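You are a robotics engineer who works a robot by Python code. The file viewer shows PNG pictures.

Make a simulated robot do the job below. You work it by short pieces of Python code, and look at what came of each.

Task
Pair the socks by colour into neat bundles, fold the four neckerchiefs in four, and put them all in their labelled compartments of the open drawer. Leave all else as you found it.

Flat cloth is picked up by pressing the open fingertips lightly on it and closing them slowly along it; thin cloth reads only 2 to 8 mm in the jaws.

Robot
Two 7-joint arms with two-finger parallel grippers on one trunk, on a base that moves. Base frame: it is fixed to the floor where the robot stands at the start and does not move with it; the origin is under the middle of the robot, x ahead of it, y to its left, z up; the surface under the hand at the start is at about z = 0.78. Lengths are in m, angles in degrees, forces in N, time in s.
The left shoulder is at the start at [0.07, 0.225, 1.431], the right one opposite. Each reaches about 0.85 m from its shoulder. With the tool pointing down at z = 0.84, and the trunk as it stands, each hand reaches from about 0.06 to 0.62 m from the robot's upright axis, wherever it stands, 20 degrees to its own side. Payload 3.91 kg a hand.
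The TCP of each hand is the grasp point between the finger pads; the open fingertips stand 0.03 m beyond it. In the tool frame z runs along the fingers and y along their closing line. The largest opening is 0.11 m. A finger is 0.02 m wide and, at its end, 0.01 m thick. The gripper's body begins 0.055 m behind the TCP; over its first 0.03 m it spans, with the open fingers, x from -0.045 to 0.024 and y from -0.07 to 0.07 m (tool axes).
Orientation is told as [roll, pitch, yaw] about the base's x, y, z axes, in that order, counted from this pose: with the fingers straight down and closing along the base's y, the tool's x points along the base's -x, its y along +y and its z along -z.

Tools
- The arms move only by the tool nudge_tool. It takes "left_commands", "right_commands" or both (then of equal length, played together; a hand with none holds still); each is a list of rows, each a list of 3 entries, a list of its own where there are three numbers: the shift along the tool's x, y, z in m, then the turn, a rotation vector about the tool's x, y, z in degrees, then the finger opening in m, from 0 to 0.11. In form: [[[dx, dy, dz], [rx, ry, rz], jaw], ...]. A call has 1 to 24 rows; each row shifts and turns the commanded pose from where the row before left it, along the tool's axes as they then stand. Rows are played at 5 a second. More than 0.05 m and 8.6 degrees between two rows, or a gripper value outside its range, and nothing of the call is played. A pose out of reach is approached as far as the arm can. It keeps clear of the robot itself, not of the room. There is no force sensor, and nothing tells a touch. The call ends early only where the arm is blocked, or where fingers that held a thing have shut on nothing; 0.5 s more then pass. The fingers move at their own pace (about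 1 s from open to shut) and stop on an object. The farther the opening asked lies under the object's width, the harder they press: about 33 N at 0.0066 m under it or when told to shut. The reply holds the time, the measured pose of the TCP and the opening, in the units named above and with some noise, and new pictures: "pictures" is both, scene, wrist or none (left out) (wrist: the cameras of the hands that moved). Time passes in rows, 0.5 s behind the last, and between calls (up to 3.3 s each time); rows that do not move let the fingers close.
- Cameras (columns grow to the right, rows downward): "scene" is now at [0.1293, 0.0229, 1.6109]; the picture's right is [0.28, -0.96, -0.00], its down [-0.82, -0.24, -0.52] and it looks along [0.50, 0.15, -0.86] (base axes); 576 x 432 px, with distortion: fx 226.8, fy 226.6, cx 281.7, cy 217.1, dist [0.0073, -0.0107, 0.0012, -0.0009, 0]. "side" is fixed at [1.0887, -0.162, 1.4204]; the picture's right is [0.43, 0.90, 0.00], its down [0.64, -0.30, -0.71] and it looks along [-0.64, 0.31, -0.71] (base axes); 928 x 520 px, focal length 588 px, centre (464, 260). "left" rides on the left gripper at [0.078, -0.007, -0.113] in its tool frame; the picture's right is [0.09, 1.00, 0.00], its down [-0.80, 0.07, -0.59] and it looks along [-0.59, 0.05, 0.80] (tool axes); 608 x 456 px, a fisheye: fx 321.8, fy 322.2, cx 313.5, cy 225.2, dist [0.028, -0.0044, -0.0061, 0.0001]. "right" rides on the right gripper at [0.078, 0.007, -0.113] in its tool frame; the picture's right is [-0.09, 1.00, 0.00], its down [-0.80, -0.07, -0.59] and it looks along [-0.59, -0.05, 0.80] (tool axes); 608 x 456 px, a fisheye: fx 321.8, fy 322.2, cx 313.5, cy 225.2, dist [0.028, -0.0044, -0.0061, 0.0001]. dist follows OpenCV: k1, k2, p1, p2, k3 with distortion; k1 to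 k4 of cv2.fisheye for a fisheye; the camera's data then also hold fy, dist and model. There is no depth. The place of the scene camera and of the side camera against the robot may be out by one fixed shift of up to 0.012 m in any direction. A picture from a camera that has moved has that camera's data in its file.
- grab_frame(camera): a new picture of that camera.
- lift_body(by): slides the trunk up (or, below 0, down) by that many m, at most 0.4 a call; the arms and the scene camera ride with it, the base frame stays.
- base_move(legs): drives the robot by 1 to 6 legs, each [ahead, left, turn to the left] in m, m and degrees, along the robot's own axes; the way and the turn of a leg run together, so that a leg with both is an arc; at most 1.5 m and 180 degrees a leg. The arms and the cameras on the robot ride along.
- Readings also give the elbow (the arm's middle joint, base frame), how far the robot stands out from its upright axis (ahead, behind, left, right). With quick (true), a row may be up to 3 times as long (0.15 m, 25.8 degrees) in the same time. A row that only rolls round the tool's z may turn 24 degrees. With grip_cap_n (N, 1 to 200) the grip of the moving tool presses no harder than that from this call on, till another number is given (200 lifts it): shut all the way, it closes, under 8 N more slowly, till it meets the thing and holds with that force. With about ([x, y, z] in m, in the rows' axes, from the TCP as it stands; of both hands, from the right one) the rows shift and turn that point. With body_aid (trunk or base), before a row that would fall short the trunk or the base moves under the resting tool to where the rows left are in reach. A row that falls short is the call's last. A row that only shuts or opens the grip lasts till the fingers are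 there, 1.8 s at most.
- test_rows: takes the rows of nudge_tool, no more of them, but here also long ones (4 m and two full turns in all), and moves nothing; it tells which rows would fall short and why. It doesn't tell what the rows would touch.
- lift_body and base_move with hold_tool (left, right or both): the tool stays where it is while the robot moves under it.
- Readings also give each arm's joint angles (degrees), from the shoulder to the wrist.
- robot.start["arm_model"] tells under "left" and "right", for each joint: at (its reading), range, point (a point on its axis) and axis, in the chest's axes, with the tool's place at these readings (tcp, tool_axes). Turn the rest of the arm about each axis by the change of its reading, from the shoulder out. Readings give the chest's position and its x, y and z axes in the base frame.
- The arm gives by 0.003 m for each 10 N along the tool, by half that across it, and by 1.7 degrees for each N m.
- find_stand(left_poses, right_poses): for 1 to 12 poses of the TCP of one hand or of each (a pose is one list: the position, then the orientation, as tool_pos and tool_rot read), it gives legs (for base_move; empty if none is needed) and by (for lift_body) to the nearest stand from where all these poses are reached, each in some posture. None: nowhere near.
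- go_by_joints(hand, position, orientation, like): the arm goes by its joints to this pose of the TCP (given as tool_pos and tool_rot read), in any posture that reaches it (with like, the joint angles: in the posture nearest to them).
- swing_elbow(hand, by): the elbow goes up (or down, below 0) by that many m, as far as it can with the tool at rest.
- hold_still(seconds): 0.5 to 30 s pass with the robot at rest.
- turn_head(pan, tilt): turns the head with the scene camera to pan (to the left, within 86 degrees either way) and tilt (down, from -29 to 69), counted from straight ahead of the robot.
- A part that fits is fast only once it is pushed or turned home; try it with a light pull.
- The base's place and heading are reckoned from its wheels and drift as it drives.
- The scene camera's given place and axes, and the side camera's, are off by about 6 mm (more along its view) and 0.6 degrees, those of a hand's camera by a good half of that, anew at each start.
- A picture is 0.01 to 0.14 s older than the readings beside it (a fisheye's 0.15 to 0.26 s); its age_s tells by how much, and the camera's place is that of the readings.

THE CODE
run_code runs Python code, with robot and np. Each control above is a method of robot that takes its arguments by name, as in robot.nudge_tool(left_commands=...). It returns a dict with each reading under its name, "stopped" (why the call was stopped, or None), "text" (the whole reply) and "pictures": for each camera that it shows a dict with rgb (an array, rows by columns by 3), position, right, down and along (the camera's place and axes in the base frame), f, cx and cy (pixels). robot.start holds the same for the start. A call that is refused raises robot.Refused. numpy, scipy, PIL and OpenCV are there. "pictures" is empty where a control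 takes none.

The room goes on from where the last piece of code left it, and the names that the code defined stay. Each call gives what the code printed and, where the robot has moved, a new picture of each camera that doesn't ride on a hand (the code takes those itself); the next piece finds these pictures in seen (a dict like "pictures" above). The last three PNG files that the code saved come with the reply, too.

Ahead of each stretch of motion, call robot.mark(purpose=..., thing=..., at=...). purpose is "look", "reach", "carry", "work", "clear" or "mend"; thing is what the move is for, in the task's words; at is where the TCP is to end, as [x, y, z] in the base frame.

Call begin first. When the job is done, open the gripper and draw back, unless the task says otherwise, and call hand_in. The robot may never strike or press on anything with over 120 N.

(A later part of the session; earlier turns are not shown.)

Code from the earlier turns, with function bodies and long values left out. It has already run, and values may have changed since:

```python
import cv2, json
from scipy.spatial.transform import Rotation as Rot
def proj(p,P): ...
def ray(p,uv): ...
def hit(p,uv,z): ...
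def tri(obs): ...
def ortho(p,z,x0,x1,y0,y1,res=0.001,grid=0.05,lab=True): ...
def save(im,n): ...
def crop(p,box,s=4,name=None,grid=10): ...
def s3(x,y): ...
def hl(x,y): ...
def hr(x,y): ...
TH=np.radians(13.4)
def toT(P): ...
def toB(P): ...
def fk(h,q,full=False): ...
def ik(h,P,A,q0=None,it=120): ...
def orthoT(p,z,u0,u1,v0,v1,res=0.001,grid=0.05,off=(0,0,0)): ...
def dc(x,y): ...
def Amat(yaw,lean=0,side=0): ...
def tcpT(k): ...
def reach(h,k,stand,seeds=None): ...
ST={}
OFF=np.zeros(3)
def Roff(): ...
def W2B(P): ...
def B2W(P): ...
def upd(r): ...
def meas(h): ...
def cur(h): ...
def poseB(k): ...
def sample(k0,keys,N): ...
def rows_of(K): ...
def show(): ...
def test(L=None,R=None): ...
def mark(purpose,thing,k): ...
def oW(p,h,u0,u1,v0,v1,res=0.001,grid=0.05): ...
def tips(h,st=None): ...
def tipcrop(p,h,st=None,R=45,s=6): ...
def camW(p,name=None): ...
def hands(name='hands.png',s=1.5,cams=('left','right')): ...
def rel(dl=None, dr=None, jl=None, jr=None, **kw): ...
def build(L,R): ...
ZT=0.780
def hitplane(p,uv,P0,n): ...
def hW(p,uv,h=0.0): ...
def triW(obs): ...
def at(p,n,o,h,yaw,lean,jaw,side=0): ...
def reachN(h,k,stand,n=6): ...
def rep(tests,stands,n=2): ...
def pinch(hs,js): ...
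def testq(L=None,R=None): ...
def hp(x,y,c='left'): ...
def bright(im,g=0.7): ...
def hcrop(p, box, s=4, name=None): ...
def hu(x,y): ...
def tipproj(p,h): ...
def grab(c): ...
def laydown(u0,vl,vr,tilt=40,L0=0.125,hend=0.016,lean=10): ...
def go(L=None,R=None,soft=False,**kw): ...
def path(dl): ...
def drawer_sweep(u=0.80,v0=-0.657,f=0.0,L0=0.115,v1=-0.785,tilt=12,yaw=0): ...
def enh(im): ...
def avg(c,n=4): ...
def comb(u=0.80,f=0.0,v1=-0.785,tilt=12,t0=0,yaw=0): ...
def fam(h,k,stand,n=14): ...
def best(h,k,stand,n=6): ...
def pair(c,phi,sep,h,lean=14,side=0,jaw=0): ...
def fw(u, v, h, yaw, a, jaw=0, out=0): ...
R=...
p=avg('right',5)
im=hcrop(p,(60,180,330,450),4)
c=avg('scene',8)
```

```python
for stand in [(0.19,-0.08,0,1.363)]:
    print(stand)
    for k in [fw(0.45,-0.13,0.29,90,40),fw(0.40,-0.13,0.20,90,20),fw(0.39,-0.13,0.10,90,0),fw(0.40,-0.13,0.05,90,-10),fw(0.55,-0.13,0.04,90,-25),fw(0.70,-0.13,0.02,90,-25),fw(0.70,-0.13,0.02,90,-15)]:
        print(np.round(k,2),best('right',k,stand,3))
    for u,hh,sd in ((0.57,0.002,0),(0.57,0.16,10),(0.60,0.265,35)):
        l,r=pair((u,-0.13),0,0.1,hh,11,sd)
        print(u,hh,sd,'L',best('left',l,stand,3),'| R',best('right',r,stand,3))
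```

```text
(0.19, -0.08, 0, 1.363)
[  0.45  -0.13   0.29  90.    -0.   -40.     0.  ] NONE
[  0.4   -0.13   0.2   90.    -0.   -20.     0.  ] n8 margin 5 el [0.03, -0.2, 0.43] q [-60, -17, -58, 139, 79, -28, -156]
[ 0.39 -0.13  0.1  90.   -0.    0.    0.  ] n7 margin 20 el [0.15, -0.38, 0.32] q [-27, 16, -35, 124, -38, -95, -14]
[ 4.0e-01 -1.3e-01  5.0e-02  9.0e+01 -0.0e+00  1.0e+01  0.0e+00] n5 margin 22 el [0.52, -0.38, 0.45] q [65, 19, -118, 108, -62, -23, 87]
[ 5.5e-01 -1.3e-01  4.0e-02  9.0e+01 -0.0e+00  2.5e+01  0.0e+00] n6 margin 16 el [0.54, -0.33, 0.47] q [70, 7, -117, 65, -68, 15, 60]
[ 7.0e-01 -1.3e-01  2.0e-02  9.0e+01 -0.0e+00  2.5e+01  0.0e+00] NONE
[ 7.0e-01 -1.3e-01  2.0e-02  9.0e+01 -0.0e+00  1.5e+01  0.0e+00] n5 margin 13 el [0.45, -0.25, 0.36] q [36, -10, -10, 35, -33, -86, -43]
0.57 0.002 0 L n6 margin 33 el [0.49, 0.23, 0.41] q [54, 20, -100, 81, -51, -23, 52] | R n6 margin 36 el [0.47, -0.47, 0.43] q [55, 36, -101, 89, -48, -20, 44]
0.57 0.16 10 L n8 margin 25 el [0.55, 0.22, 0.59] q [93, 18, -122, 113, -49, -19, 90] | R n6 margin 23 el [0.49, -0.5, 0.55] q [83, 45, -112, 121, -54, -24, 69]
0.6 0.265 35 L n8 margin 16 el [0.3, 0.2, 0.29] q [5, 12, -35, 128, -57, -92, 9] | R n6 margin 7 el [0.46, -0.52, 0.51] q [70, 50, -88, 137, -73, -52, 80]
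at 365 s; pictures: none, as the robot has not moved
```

```python
def along(p0,d,s): return (p0[0]+d[0]*s,p0[1]+d[1]*s)
for stand,phi,p0 in [((0.18,-0.03,0,1.363),-35,(0.51,0.05))]:
    d=(np.cos(np.radians(phi)),np.sin(np.radians(phi))); yaw=90+phi
    print(stand,d)
    ks=[fw(*along(p0,d,0.0),0.29,yaw,50),fw(*along(p0,d,0.015),0.25,yaw,42),fw(*along(p0,d,0.07),0.195,yaw,28),fw(*along(p0,d,0.14),0.13,yaw,10),(*along(p0,d,0.21),0.06,yaw,4,8,0),(*along(p0,d,0.27),0.02,yaw,4,25,0)]
    for k in ks: print(np.round(k,2).tolist(),best('right',k,stand,3))
    c0=along(p0,d,0.14)
    for hh,sd in ((0.002,0),(0.16,10)):
        l,r=pair(c0,phi,0.1,hh,11,sd)
        print(hh,sd,'L',best('left',l,stand,3),'| R',best('right',r,stand,3))
```

```text
(0.18, -0.03, 0, 1.363) (np.float64(0.8191520442889918), np.float64(-0.573576436351046))
[0.51, 0.05, 0.29, 65.77, 26.06, -44.31, 0.0] n1 margin 2 el [0.12, -0.14, 0.34] q [-31, -20, -73, 117, 82, -14, -102]
[0.52, 0.04, 0.25, 62.51, 22.57, -36.41, 0.0] n5 margin 8 el [0.45, -0.31, 0.36] q [41, 14, -93, 121, -4, -107, 41]
[0.57, 0.01, 0.2, 58.27, 15.62, -23.54, 0.0] n8 margin 19 el [0.36, -0.32, 0.31] q [19, 16, -65, 115, -11, -96, 22]
[0.62, -0.03, 0.13, 55.41, 5.72, -8.22, 0.0] n7 margin 20 el [0.31, -0.26, 0.29] q [9, 3, -42, 97, 15, -95, -28]
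[0.68, -0.07, 0.06, 55.0, 4.0, 8.0, 0.0] n7 margin 28 el [0.54, -0.29, 0.5] q [75, 11, -114, 62, -56, 7, 89]
[0.73, -0.1, 0.02, 55.0, 4.0, 25.0, 0.0] NONE
0.002 0 L n8 margin 32 el [0.52, 0.23, 0.46] q [67, 9, -114, 56, -52, 6, 15] | R n7 margin 38 el [0.5, -0.36, 0.44] q [61, 23, -109, 83, -44, -23, 88]
0.16 10 L n7 margin 33 el [0.53, 0.32, 0.57] q [88, 28, -114, 94, -51, 1, 32] | R n7 margin 21 el [0.27, -0.3, 0.29] q [-1, 10, -38, 114, 14, -94, -28]
at 365 s; pictures: none, as the robot has not moved
```

```python
stand=(0.18,0,0,1.363)
for phi in (-90,-70,90):
  for c0 in [(0.58,0.0),(0.58,0.08),(0.64,0.05)]:
    for hh,sd in ((0.002,0),(0.14,0)):
        l,r=pair(c0,phi,0.1,hh,10,sd)
        print(phi,c0,hh,'L',best('left',l,stand,2),'| R',best('right',r,stand,2))
```

```text
-90 (0.58, 0.0) 0.002 L n7 margin 16 el [0.52, 0.17, 0.46] q [68, -7, -124, 45, -58, 14, -31] | R n8 margin 37 el [0.29, -0.29, 0.29] q [4, 14, -53, 91, -17, -75, 71]
-90 (0.58, 0.0) 0.14 L n3 margin 19 el [0.55, 0.21, 0.59] q [93, 0, -128, 76, -56, 22, -12] | R n5 margin 17 el [0.26, -0.27, 0.29] q [-1, 11, -47, 113, -2, -98, 50]
-90 (0.58, 0.08) 0.002 L n7 margin 23 el [0.53, 0.24, 0.48] q [71, 7, -124, 58, -55, 10, -33] | R n6 margin 27 el [0.41, -0.23, 0.33] q [30, 4, -76, 73, -55, -65, 127]
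-90 (0.58, 0.08) 0.14 L n2 margin 17 el [0.55, 0.27, 0.6] q [96, 13, -130, 85, -55, 18, -18] | R n4 margin 16 el [0.31, -0.22, 0.29] q [8, 3, -57, 102, 0, -99, 57]
-90 (0.64, 0.05) 0.002 L n7 margin 11 el [0.51, 0.15, 0.45] q [66, -12, -135, 24, -56, 29, -39] | R n7 margin 28 el [0.44, -0.24, 0.35] q [37, 6, -75, 68, -56, -56, 125]
-90 (0.64, 0.05) 0.14 L n5 margin 14 el [0.55, 0.22, 0.59] q [93, 1, -133, 65, -55, 30, -22] | R n7 margin 18 el [0.32, -0.21, 0.29] q [9, 0, -47, 98, -1, -97, 48]
-70 (0.58, 0.0) 0.002 L n8 margin 25 el [0.53, 0.21, 0.46] q [67, 2, -117, 53, -57, 7, -14] | R n7 margin 41 el [0.29, -0.3, 0.3] q [5, 18, -49, 92, -33, -70, 64]
-70 (0.58, 0.0) 0.14 L n5 margin 24 el [0.55, 0.25, 0.58] q [91, 8, -123, 81, -57, 16, 4] | R n6 margin 20 el [0.23, -0.26, 0.29] q [-8, 8, -37, 116, -11, -95, 29]
-70 (0.58, 0.08) 0.002 L n8 margin 29 el [0.53, 0.28, 0.47] q [69, 14, -118, 63, -55, 6, -18] | R n8 margin 31 el [0.32, -0.25, 0.29] q [10, 8, -57, 83, -24, -73, 61]
-70 (0.58, 0.08) 0.14 L n4 margin 22 el [0.54, 0.31, 0.59] q [93, 21, -125, 88, -56, 14, -2] | R n7 margin 19 el [0.28, -0.23, 0.28] q [2, 3, -49, 106, -8, -96, 38]
-70 (0.64, 0.05) 0.002 L n6 margin 21 el [0.52, 0.2, 0.46] q [67, -2, -123, 35, -57, 20, -24] | R n7 margin 30 el [0.49, -0.25, 0.4] q [53, 9, -99, 72, -54, -36, 124]
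-70 (0.64, 0.05) 0.14 L n6 margin 20 el [0.55, 0.26, 0.58] q [92, 9, -127, 69, -56, 24, -6] | R n8 margin 20 el [0.29, -0.21, 0.29] q [4, 0, -38, 101, -10, -95, 28]
90 (0.58, 0.0) 0.002 L n6 margin 38 el [0.29, 0.28, 0.29] q [4, 15, -53, 91, -17, -75, 71] | R n8 margin 16 el [0.44, -0.19, 0.36] q [37, -5, -38, 37, -68, -65, -83]
90 (0.58, 0.0) 0.14 L n6 margin 17 el [0.26, 0.26, 0.29] q [-2, 10, -44, 113, -10, -98, 55] | R n3 margin 19 el [0.55, -0.21, 0.59] q [93, 0, -128, 75, -56, 22, -12]
90 (0.58, 0.08) 0.002 L n6 margin 43 el [0.26, 0.33, 0.3] q [-3, 23, -42, 98, -27, -72, 72] | R n1 margin 5 el [0.45, -0.12, 0.38] q [41, -18, -36, 23, -49, -67, -97]
90 (0.58, 0.08) 0.14 L n4 margin 20 el [0.21, 0.29, 0.29] q [-12, 15, -33, 122, -1, -95, 37] | R n6 margin 11 el [0.54, -0.15, 0.53] q [81, -11, -111, 54, -73, 13, -23]
90 (0.64, 0.05) 0.002 L n7 margin 37 el [0.3, 0.29, 0.29] q [6, 14, -40, 87, -29, -72, 69] | R NONE
90 (0.64, 0.05) 0.14 L n7 margin 18 el [0.26, 0.25, 0.28] q [-1, 8, -34, 110, 2, -97, 33] | R n8 margin 7 el [0.53, -0.13, 0.53] q [81, -16, -119, 35, -73, 24, -35]
at 365 s; pictures: none, as the robot has not moved
```

```python
robot.mark(purpose='mend',thing='red neckerchief',at=poseB((0.55,0.115,0.30,40,0,0,0))[0].round(3).tolist())
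r=upd(robot.base_move(legs=[[0.003,0.454,-0.7]])); print(r['stopped']); show()
phi=-55; d=(np.cos(np.radians(phi)),np.sin(np.radians(phi))); p0=(0.545,0.13); yaw=90+phi
R=[(7,fw(0.65,-0.03,0.365,65,54)),(14,fw(*along(p0,d,0.0),0.30,yaw,46))]
L=[(14,(0.60,0.36,0.14,-110,15,0,0.04))]
print(np.round(R[-1][1],2)); print(testq(L,R))
```

```text
None
left uvh [0.529  0.2805 0.1191] ypr [-70.6  15.3   5.2] w 0.0386 q [58.3, 83.6, -97.8, 120.6, -40.5, -15.6, 45.8]
right uvh [ 0.7208 -0.2289  0.3986] ypr [ 89.1   0.3 -57.9] w 0.0036 q [9.2, 20.0, 7.1, 133.6, -73.0, -71.0, -6.6]
t 368.8 base [ 0.185 -0.004] -0.3 chest z 1.3631 stopped None
[  0.55   0.13   0.3   45.23  36.1  -30.71   0.  ]
every row is in reach
at 369 s; pictures: scene, side
```

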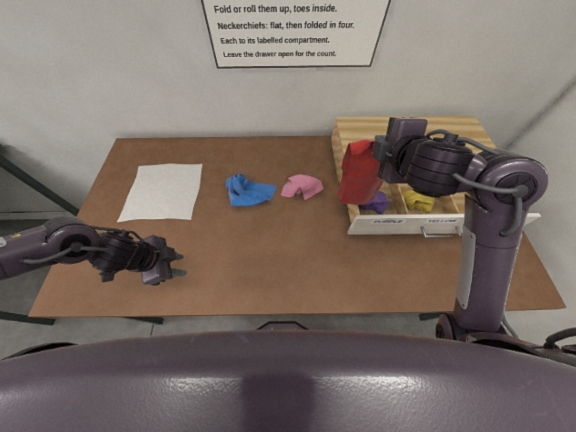

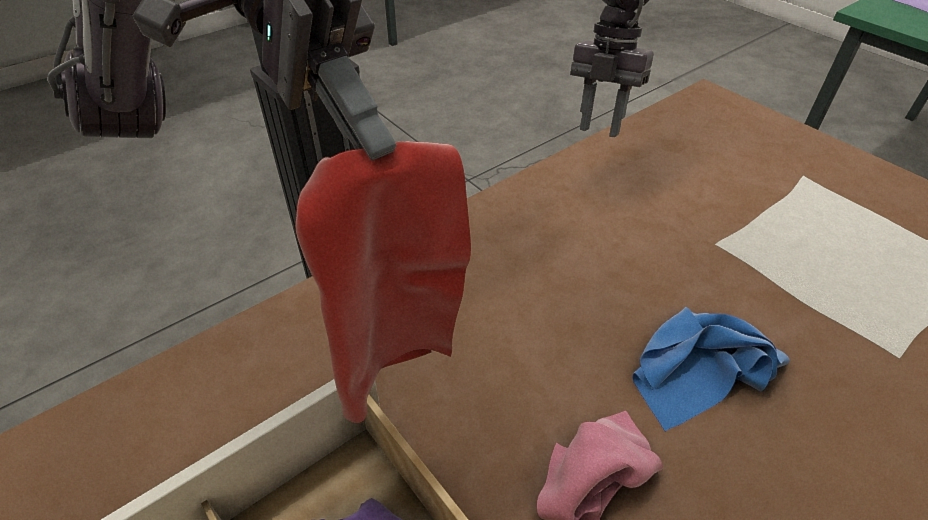

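```python
s=avg('side',5); save(bright(crop(s,(270,120,500,440),3.2,grid=10),0.6),'a.png')
c=avg('scene',8); save(bright(crop(c,(325,130,400,215),11)),'b.png')
p=avg('left',5); save(bright(cv2.resize(np.ascontiguousarray(p['rgb'][::-1,::-1]),None,fx=1.6,fy=1.6,interpolation=cv2.INTER_CUBIC)),'c.png')
```

```text
at 372 s; pictures: a.png, b.png, c.png
```

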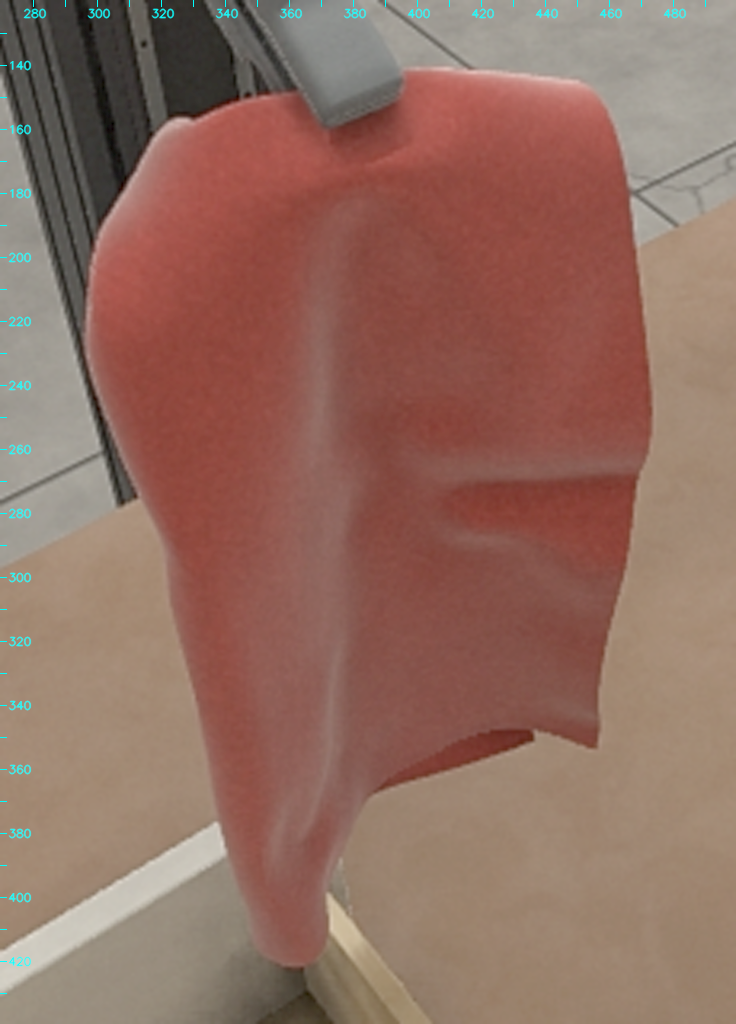

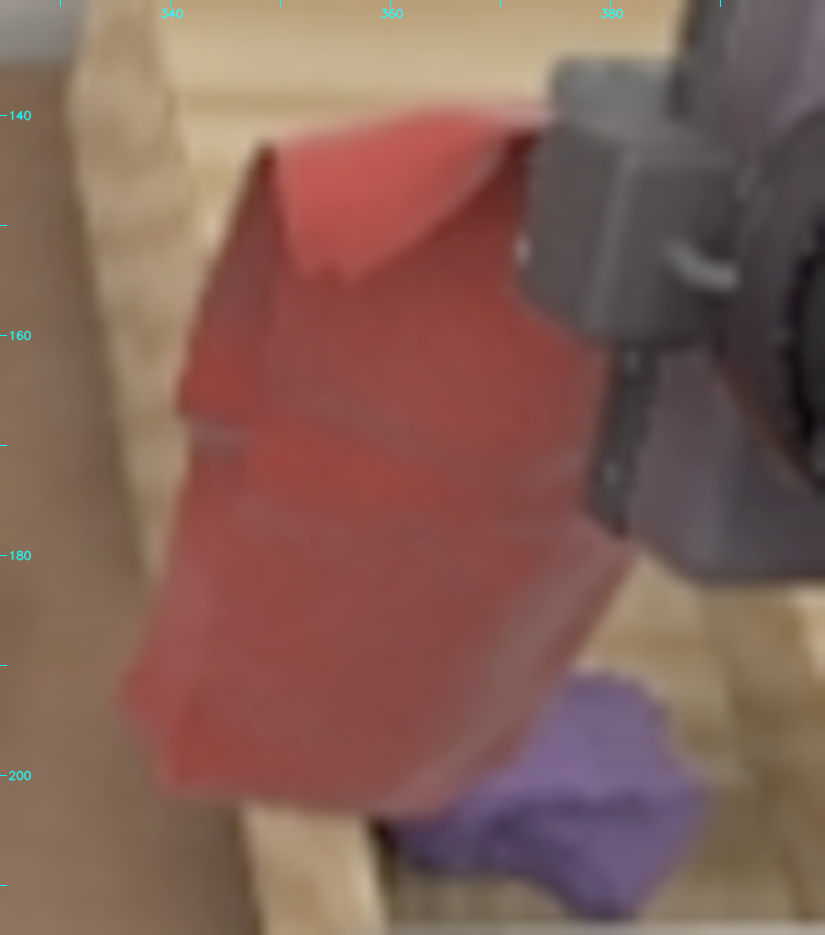

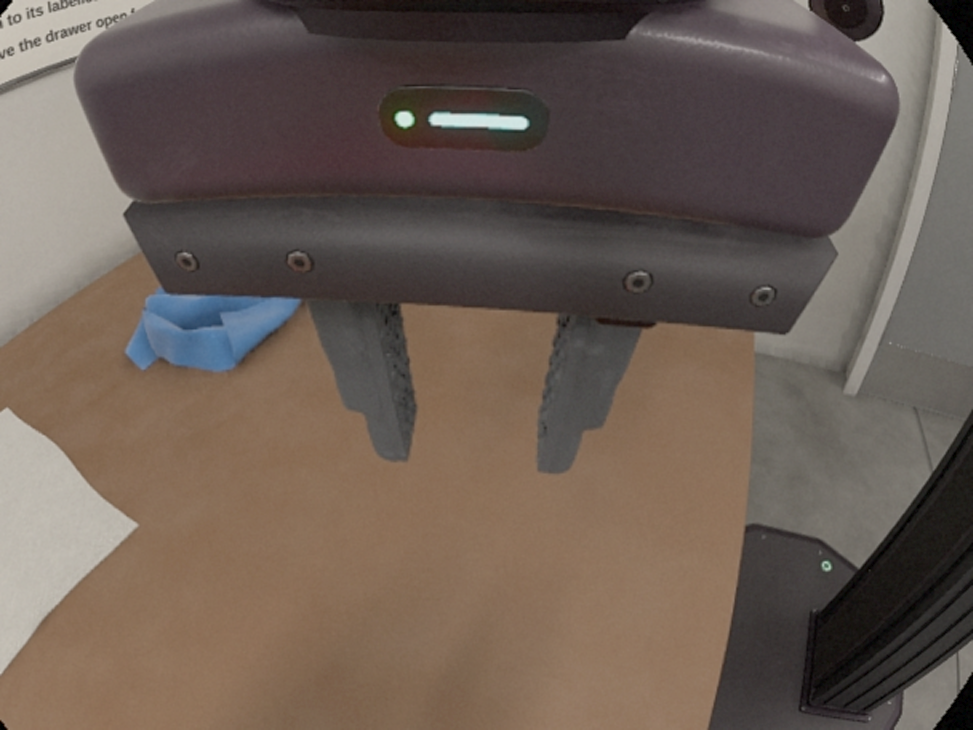

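```python
vs=-0.04
R1=[(5,fw(0.722,-0.15,0.365,90,55)),(11,fw(0.722,vs-0.005,0.295,90,46)),(15,fw(0.715,vs,0.268,90,43))]
L1=[(15,(0.56,0.20,0.13,-90,12,0,0.04))]
R2=[(3,fw(0.70,vs,0.243,90,40)),(8,fw(0.645,vs,0.19,90,35)),(13,fw(0.575,vs,0.13,90,25)),(19,fw(0.495,vs,0.075,90,10))]
print(testq(L1,R1))
print(testq(None,R1+[(15+t,k) for t,k in R2]+[(40,fw(0.48,vs,0.02,90,5))]))
```

```text
every row is in reach
every row is in reach
at 372 s; pictures: scene, side
```

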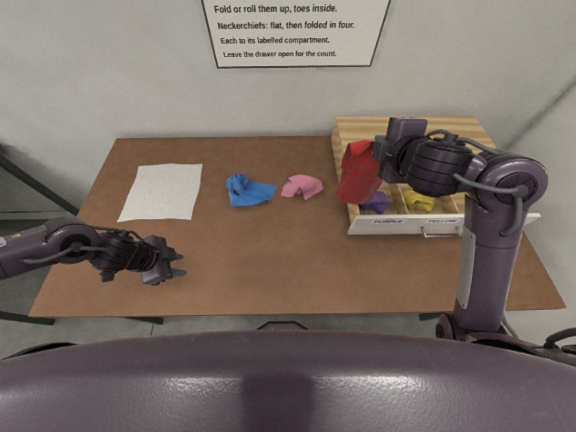

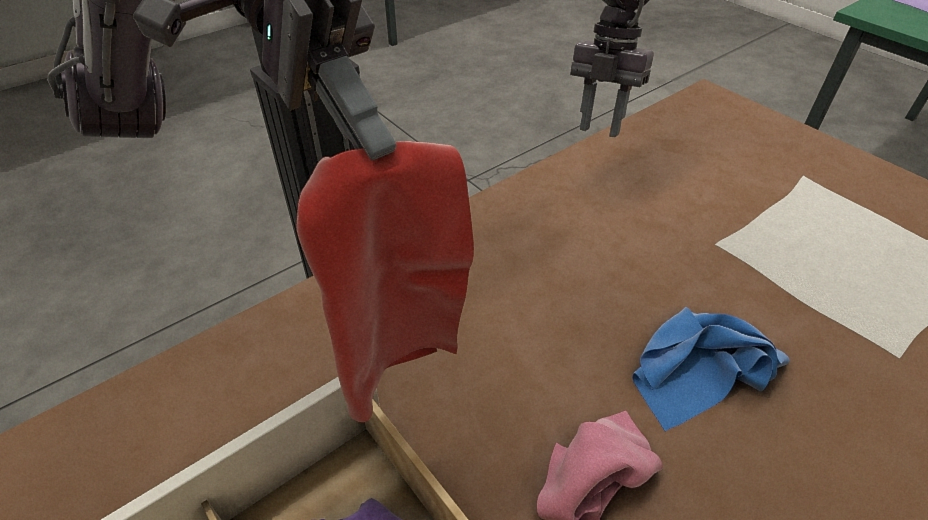

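```python
s=avg('side',3); c=avg('scene',4)
print(triW([(s,(456,353)),(c,(335.5,193.5))]), triW([(s,(437,349)),(c,(339.5,201))]), triW([(s,(361,421)),(c,(371,197))]))
mark('mend','red neckerchief',R2[-1][1])
R1=[(5,fw(0.722,-0.15,0.37,90,55)),(11,fw(0.725,vs-0.005,0.305,90,47)),(15,fw(0.72,vs,0.275,90,44))]
go(None,R1)
s=grab('side'); save(s['rgb'],'a.png')
R2=[(3,fw(0.702,vs,0.25,90,41)),(8,fw(0.645,vs,0.195,90,35)),(13,fw(0.575,vs,0.132,90,25)),(19,fw(0.495,vs,0.075,90,10))]
go(None,R2); show()
P=hands('hands.png',1.2)
```

```text
(array([ 0.7477, -0.1883,  0.1564]), [0.0071, 0.0071]) (array([ 0.7255, -0.1985,  0.1474]), [0.0049, 0.0049]) (array([ 0.7442, -0.3043,  0.1447]), [0.0029, 0.0029])
   right off [ 0.  -0.3  0.5] [ 0.   0.1 -0.2] w 0.0036
   right off [-1.2 -0.3  0.7] [ 0.  -0.   0.1] w 0.0035
left uvh [0.5291 0.2802 0.1192] ypr [-70.7  15.2   5.2] w 0.0386 q [58.3, 83.5, -97.7, 120.6, -40.7, -15.7, 45.9]
right uvh [ 0.4938 -0.0403  0.0757] ypr [90.  -0.  -9.9] w 0.0035 q [-5.7, 17.3, -39.5, 110.7, -48.6, -86.2, 0.7]
t 379.5 base [ 0.185 -0.004] -0.3 chest z 1.3631 stopped None
at 379 s; pictures: scene, side, a.png, hands.png
```

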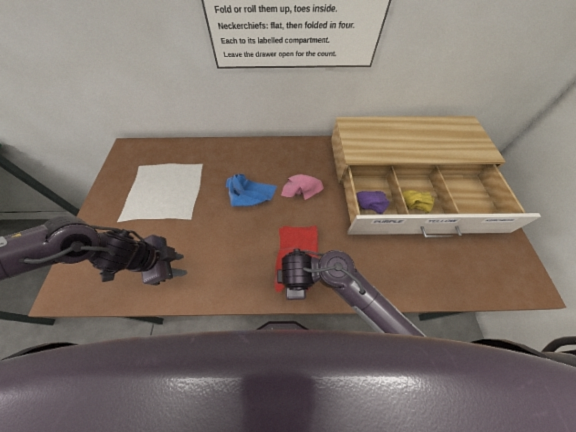

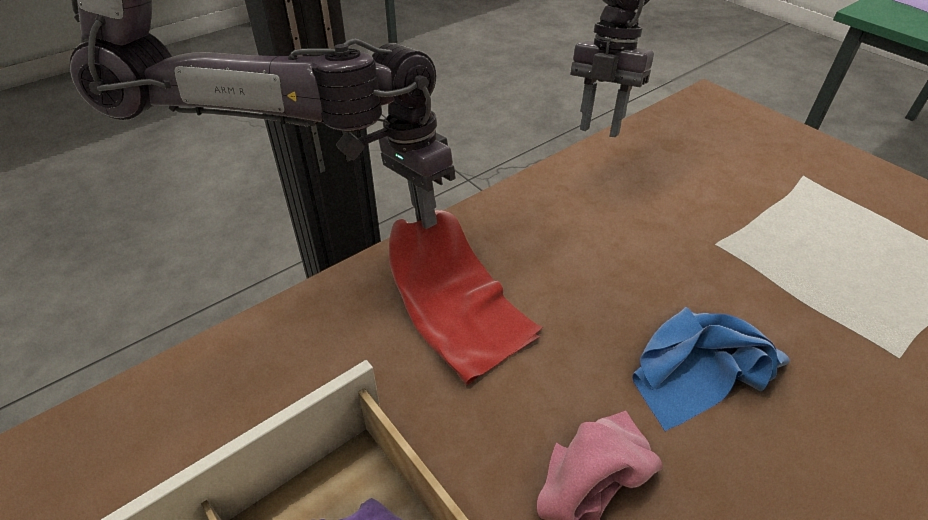

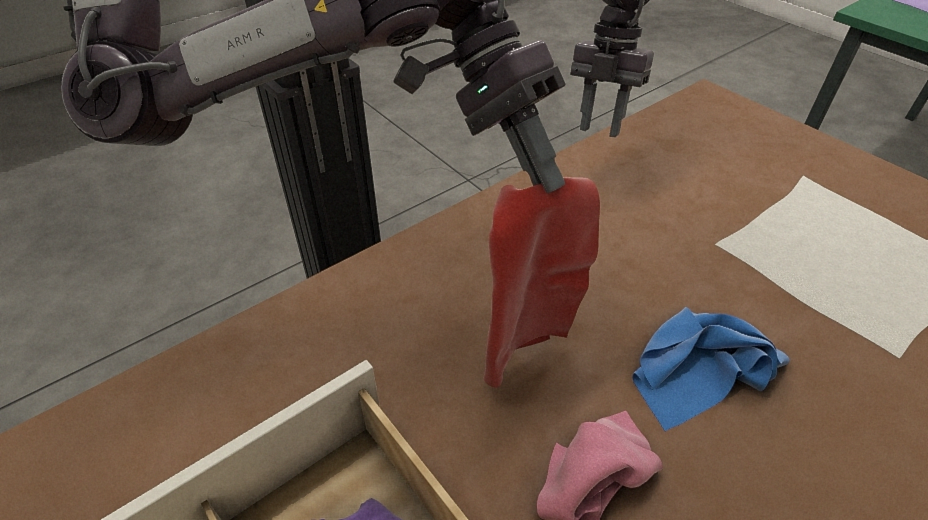

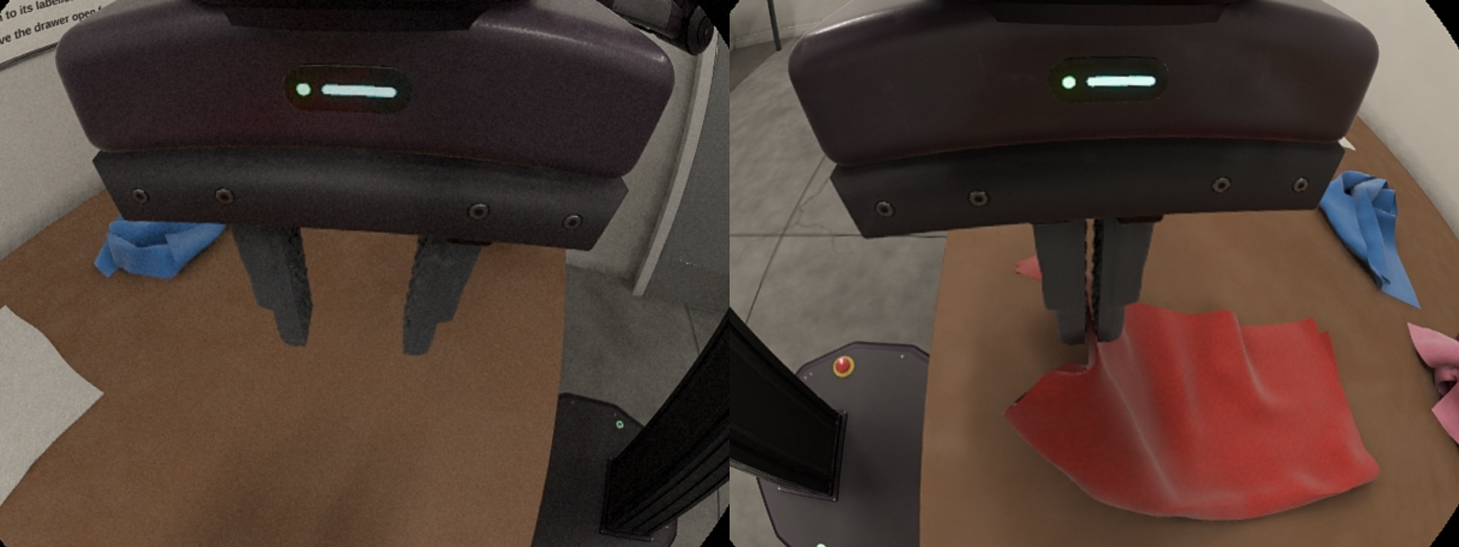

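```python
R=[(4,fw(0.474,vs,0.045,90,12)),(8,fw(0.472,vs,0.018,90,14)),(9,fw(0.472,vs,0.018,90,14)),(12,fw(0.472,vs,0.019,90,14,0.03)),(17,fw(0.465,vs-0.01,0.06,90,10,0.04,3)),(24,(0.57,vs-0.06,0.085,90,10,0,0.04))]
L=[(10,(0.535,0.26,0.118,-74,14,4,0.04)),(24,(0.57,vs+0.075,0.085,-90,11,0,0.04))]
print(testq(L,R))
go(L,R); show()
P=hands('hands.png',1.5)
```

```text
every row is in reach
   left off [ 0.7 -0.7  0.2] [0.1 0.2 0.2] w 0.0386
   right off [-0.2 -0.2 -0.2] [-0.1  0.1  0.2] w 0.0402
left uvh [0.5707 0.0343 0.0852] ypr [-89.9  11.2   0.2] w 0.0386 q [61.5, 31.1, -95.5, 98.1, -61.4, -21.9, 59.8]
right uvh [ 0.5698 -0.1002  0.0848] ypr [89.9 10.1  0.2] w 0.0402 q [-12.5, -9.5, -6.9, 106.3, -9.0, -94.1, -76.6]
t 385.8 base [ 0.185 -0.004] -0.3 chest z 1.3627 stopped None
at 386 s; pictures: scene, side, hands.png
```

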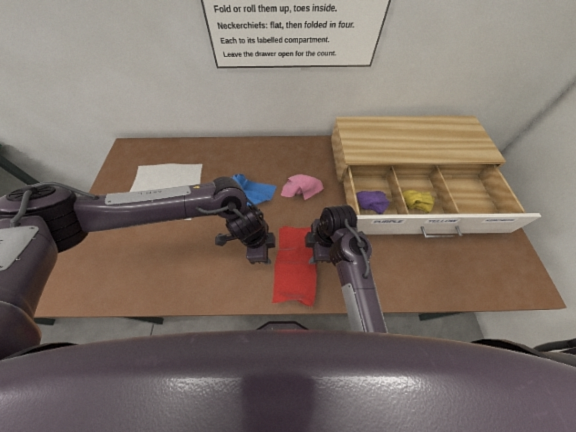

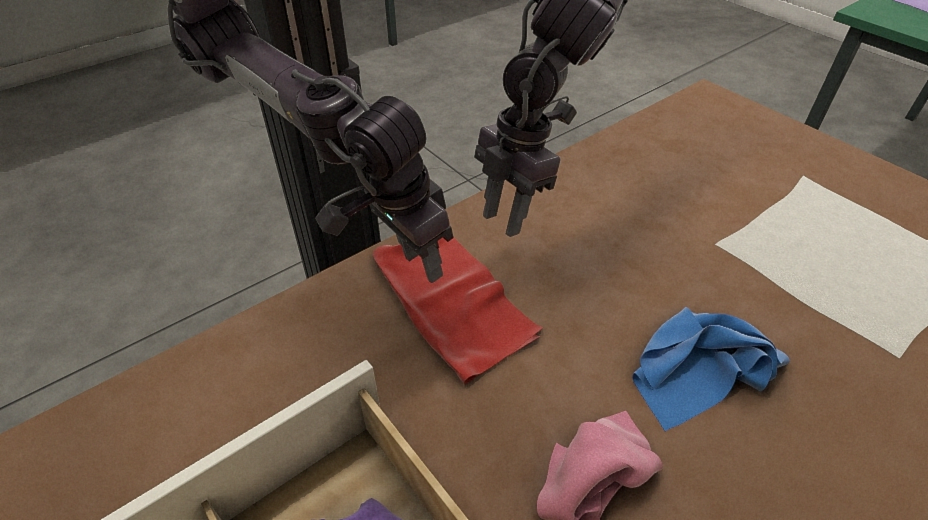

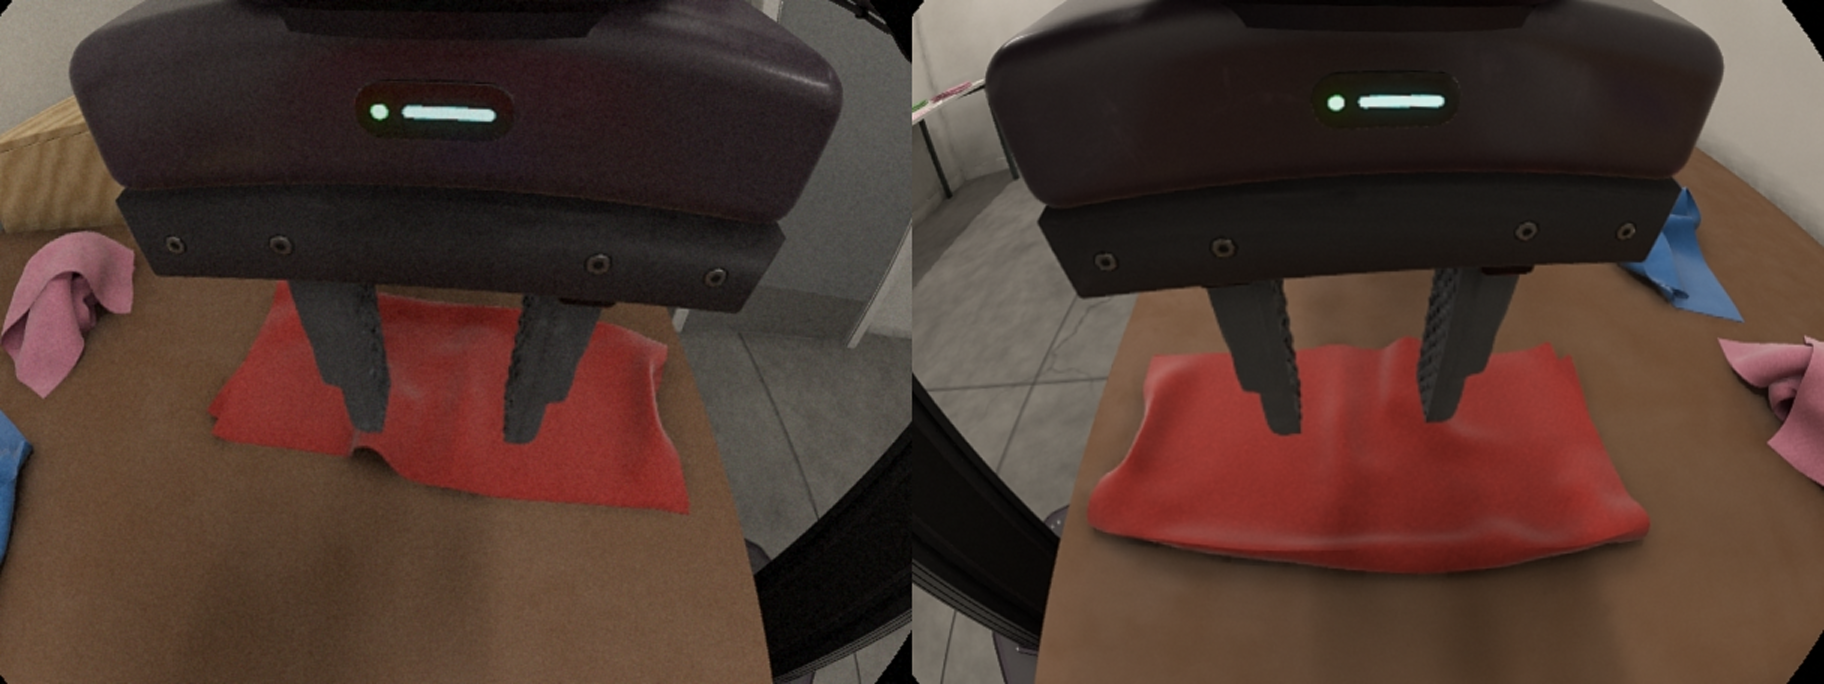

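```python
pl=avg('left',4); pr=avg('right',4); s=avg('side',4)
a=oW(pl,0.002,0.41,0.75,-0.15,0.07,0.0004,0.02); b=oW(pr,0.002,0.41,0.75,-0.15,0.07,0.0004,0.02); c_=oW(s,0.002,0.41,0.75,-0.15,0.07,0.0004,0.02)
save(bright(np.hstack([a,b,c_])),'a.png')
hcrop(pl,(120,170,480,370),4,'b.png')
```

```text
at 386 s; pictures: a.png, b.png
```

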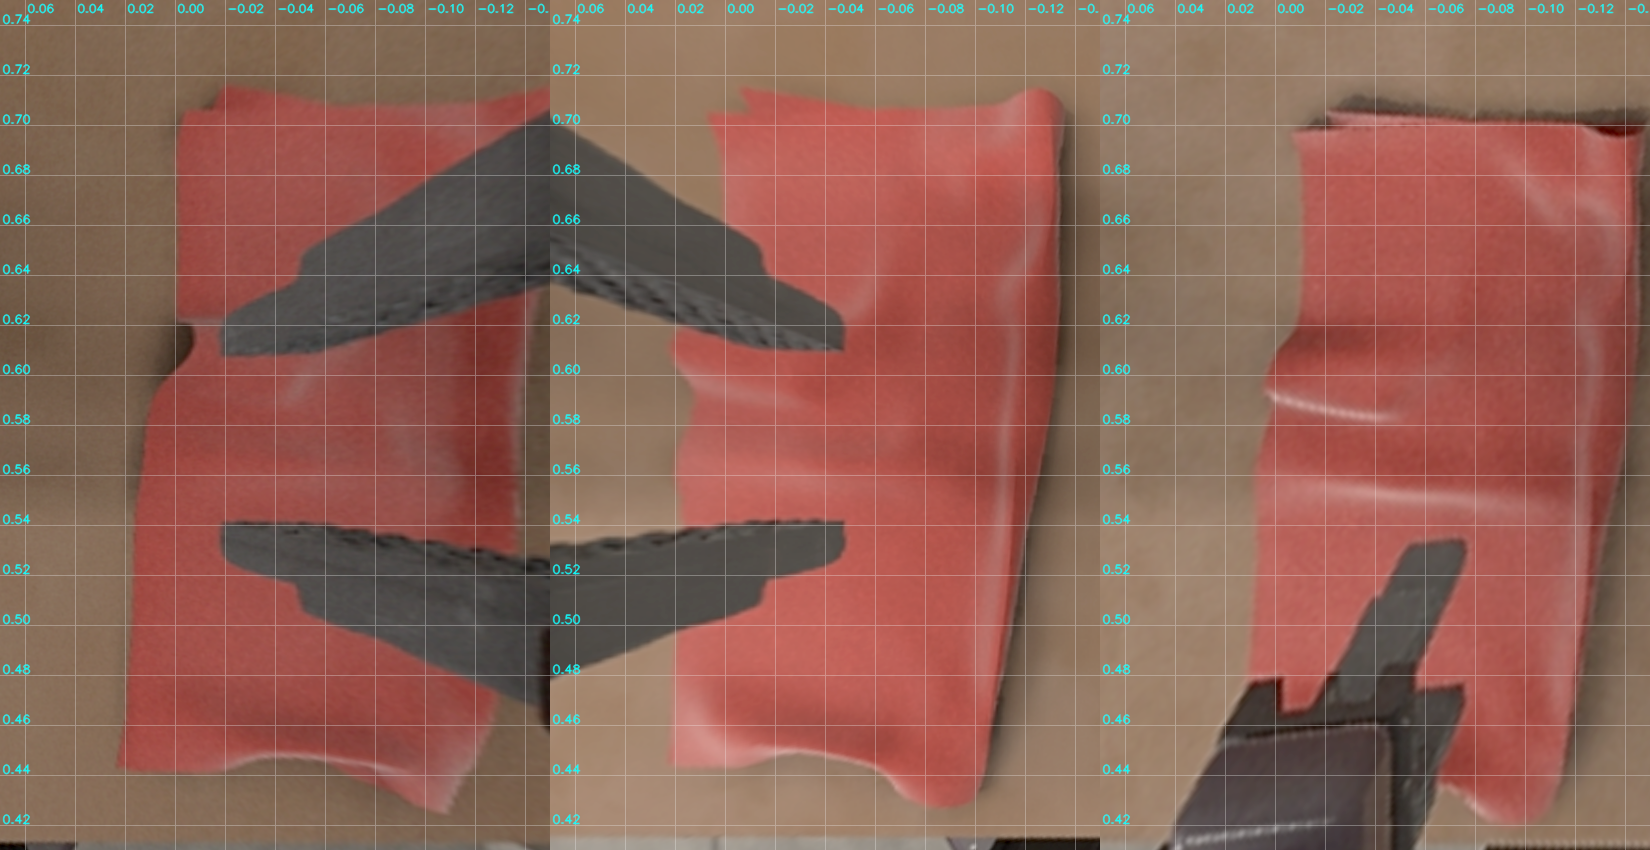

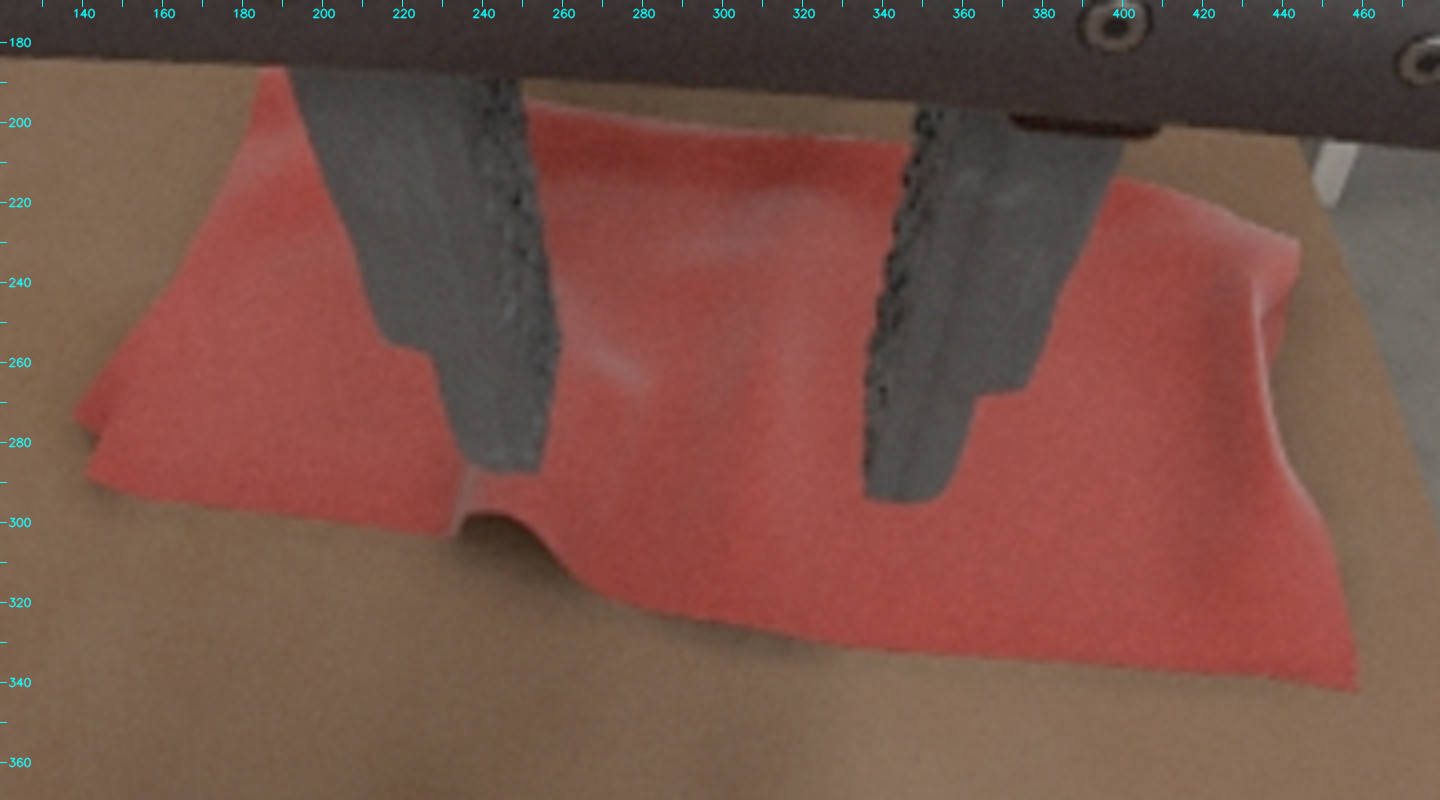

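```python
c0=(0.5745,-0.058); phi=-4.5; sep=0.09
def pp(c,phi,sep,h,ll=11,lr=11,side=0,jaw=0):
    l,_=pair(c,phi,sep,h,ll,side,jaw); _,r=pair(c,phi,sep,h,lr,side,jaw); return l,r
def two(seq):
    return [(t,k[0]) for t,k in seq],[(t,k[1]) for t,k in seq]
L,R=two([(6,pp(c0,phi,sep+0.004,0.03,jaw=0.04)),(9,pp(c0,phi,sep,0.009,jaw=0.04)),(12,pp(c0,phi,sep,0.001,jaw=0.04))])
print(testq(L,R))
L2,R2=two([(12,pp(c0,phi,sep,0.001)),(18,pp(c0,phi,sep,0.09)),(24,pp((0.60,-0.07),0,sep,0.17,side=12))])
print(testq(L2,R2))
```

```text
right hand would fall short: row 3, 5, 6 (row 3: the arm would meet the robot's body; short by 0.01 m and 1.0 degrees; another posture of the arm reaches the last pose; with body_aid the robot looks for a place from which the rows
every row is in reach
at 386 s; pictures: scene, side
```

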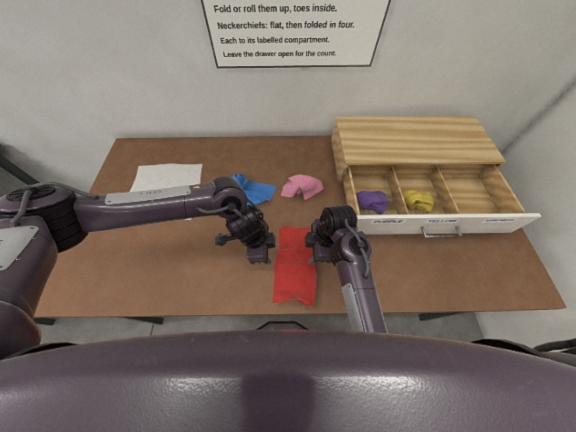

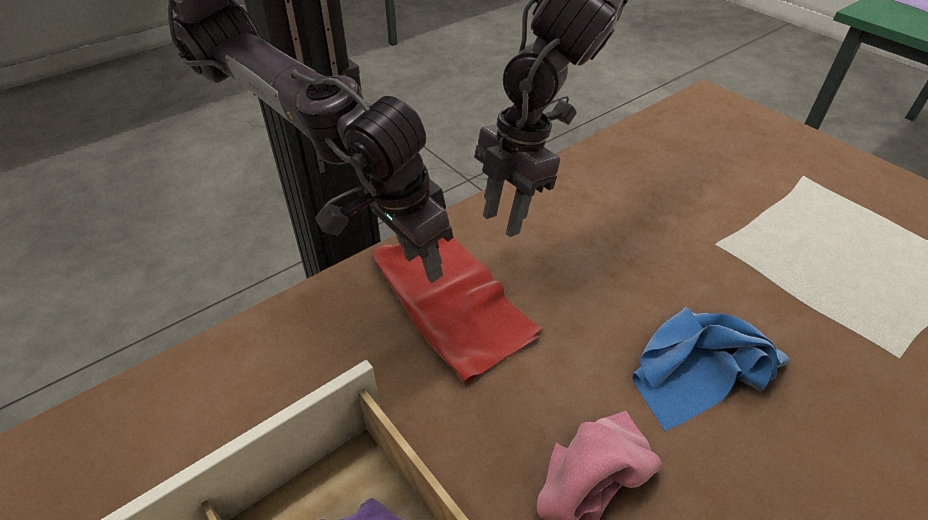

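```python
print(robot.test_rows(**build(L,R)[1])['text'])
def stand_now():
    x,y,hd=ST['robot x, y, heading']; b=B2W([x,y,0]); return (b[0],b[1],hd-np.degrees(TH)-OFF[2],ST['chest position'][2])
def swivel(h,k,stand=None,q0=None,n=60,sgn=1):
    stand=stand or stand_now(); u0,v0,hd,zc=stand
    P,A=tcpT(k); Rb=Rot.from_euler('z',hd,degrees=True).as_matrix()
    Pc=Rb.T@(P-[u0,v0,zc])-[0.007,0,0]; Ac=Rb.T@A
    q=np.array(ST[h+'_joint angles'] if q0 is None else q0,float); out=[]; prev=None
    for i in range(n):
        for _ in range(20):
            p,a,pts,axs=fk(h,q,True); e=np.r_[Pc-p,0.2*Rot.from_matrix(Ac@a.T).as_rotvec()]
            J=np.r_[np.cross(axs,p-pts).T,0.2*axs.T]
            if np.linalg.norm(e)<2e-4: break
            dq=np.degrees(J.T@np.linalg.solve(J@J.T+1e-5*np.eye(6),e)); q=q+dq*min(1,10/abs(dq).max())
        nv=np.linalg.svd(J)[2][-1]
        if prev is None: nv=nv*np.sign(-nv[2])*sgn
        else: nv=nv*np.sign(nv@prev)
        prev=nv; el=Rb@(pts[3]+[0.007,0,0])+[u0,v0,zc-ZT]; out.append((el.round(2),q.round(0))); q=q+nv*6
    return out
for el,q in swivel('right',cur('right'))[::4]: print(el,q)
```

```text
right hand would fall short: row 3, 5, 6 (row 3: the arm would meet the robot's body; short by 0.01 m and 1.0 degrees; another posture of the arm reaches the last pose; with body_aid the robot looks for a place from which the rows are in reach)
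[ 0.21 -0.18  0.29] [-12.  -9.  -7. 106.  -9. -94. -76.]
[ 0.21 -0.19  0.29] [-12.  -7. -12. 106.  10. -94. -90.]
[ 0.22 -0.2   0.29] [ -10.   -5.  -17.  105.   29.  -95. -103.]
[ 0.24 -0.21  0.28] [  -7.   -3.  -22.  103.   48.  -96. -116.]
[ 0.26 -0.22  0.28] [  -3.   -1.  -27.  100.   67.  -98. -130.]
[ 0.28 -0.23  0.28] [   2.    3.  -33.   96.   85. -102. -141.]
[ 0.32 -0.26  0.29] [   9.    9.  -43.   92.  101. -111. -148.]
[ 0.36 -0.3   0.31] [  18.   16.  -56.   89.  112. -122. -147.]
[ 0.39 -0.32  0.33] [  27.   21.  -71.   87.  120. -133. -144.]
[ 0.43 -0.33  0.36] [  38.   24.  -87.   85.  128. -144. -138.]
[ 0.47 -0.33  0.39] [  49.   23. -103.   82.  135. -154. -132.]
[ 0.5  -0.32  0.42] [  58.   20. -119.   80.  143. -163. -124.]
[ 0.52 -0.29  0.45] [  67.   14. -135.   78.  152. -171. -115.]
[ 0.54 -0.25  0.48] [  73.    6. -149.   77.  162. -178. -104.]
[ 0.54 -0.21  0.5 ] [  77.   -3. -163.   76.  173. -182.  -91.]
at 386 s; pictures: scene, side
```

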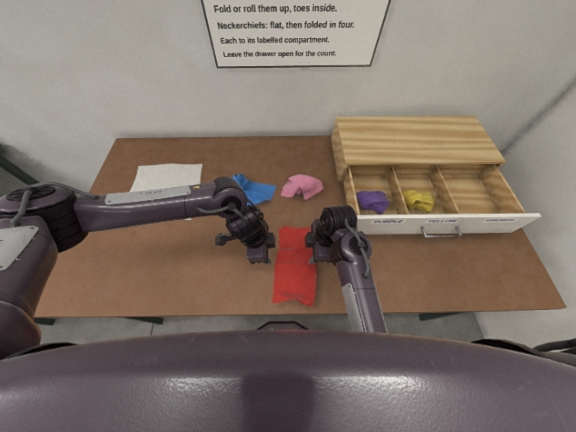

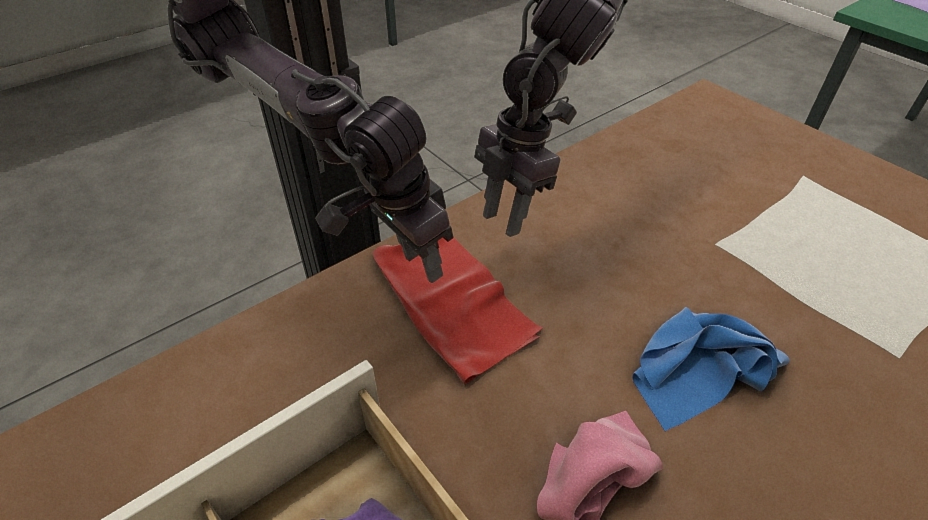

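```python
for hh in (0.03,0.01):
    k=pp(c0,phi,sep+0.02,hh)[1]; print(hh)
    for el,q in swivel('right',k,q0=[-8,-5,-10,95,-15,-85,-70],n=50)[::5]: print('  ',el,q)
for seq in ([(8,pp(c0,phi,sep+0.02,0.03,jaw=0.04)),(12,pp(c0,phi,sep+0.002,0.01,jaw=0.04)),(15,pp(c0,phi,sep,0.001,jaw=0.04))],
            [(8,pp(c0,phi,sep+0.02,0.03,12,9,jaw=0.04)),(12,pp(c0,phi,sep+0.002,0.01,13,9,jaw=0.04)),(15,pp(c0,phi,sep,0.001,13,9,jaw=0.04))]):
    L,R=two(seq); print(testq(L,R)); print(testq(None,R))
```

```text
0.03
   [ 0.21 -0.18  0.29] [-13.  -9.  -2.  98. -15. -85. -71.]
   [ 0.21 -0.17  0.29] [-13. -11.  -6.  98.   7. -85. -90.]
   [ 0.22 -0.16  0.29] [ -12.  -12.   -9.   97.   30.  -84. -110.]
   [ 0.23 -0.15  0.29] [  -9.  -15.   -9.   94.   51.  -83. -130.]
   [ 0.25 -0.12  0.3 ] [  -5.  -21.   -5.   90.   69.  -79. -152.]
   [ 0.28 -0.07  0.33] [   0.  -32.    8.   89.   77.  -68. -171.]
   [ 0.31 -0.03  0.37] [   8.  -44.   27.   89.   76.  -56. -184.]
   [ 0.34 -0.    0.41] [  21.  -53.   48.   90.   71.  -45. -193.]
   [0.37 0.01 0.44] [  36.  -57.   70.   91.   66.  -37. -200.]
   [0.4  0.01 0.47] [  53.  -58.   93.   92.   61.  -30. -207.]
0.01
   [ 0.22 -0.18  0.29] [-12.  -8.  -2.  94. -15. -81. -71.]
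   [ 0.21 -0.17  0.29] [-13. -11.  -4.  94.   7. -82. -91.]
   [ 0.22 -0.15  0.29] [ -11.  -15.   -6.   93.   29.  -81. -111.]
   [ 0.24 -0.13  0.3 ] [  -8.  -19.   -4.   90.   49.  -78. -132.]
   [ 0.26 -0.09  0.32] [  -4.  -27.    3.   87.   64.  -72. -154.]
   [ 0.29 -0.05  0.35] [   3.  -38.   19.   86.   70.  -61. -172.]
   [ 0.32 -0.02  0.38] [  14.  -48.   39.   86.   68.  -50. -184.]
   [0.36 0.   0.42] [  28.  -54.   60.   87.   64.  -41. -194.]
   [0.39 0.01 0.45] [  44.  -56.   83.   88.   60.  -33. -202.]
   [0.42 0.   0.48] [  59.  -54.  105.   89.   55.  -26. -209.]
right hand would fall short: row 4, 5, 6, 7, 9 (row 4: the arm would meet the robot's body; short by 0.004 m and 0.0 degrees; another posture of the arm reaches the last pose; with body_aid the robot looks for a place from which t
right hand would fall short: row 4, 5, 6, 7, 9 (row 4: the arm would meet the robot's body; short by 0.004 m and 0.0 degrees; another posture of the arm reaches the last pose; with body_aid the robot looks for a place from which t
every row is in reach
every row is in reach
at 386 s; pictures: scene, side
```

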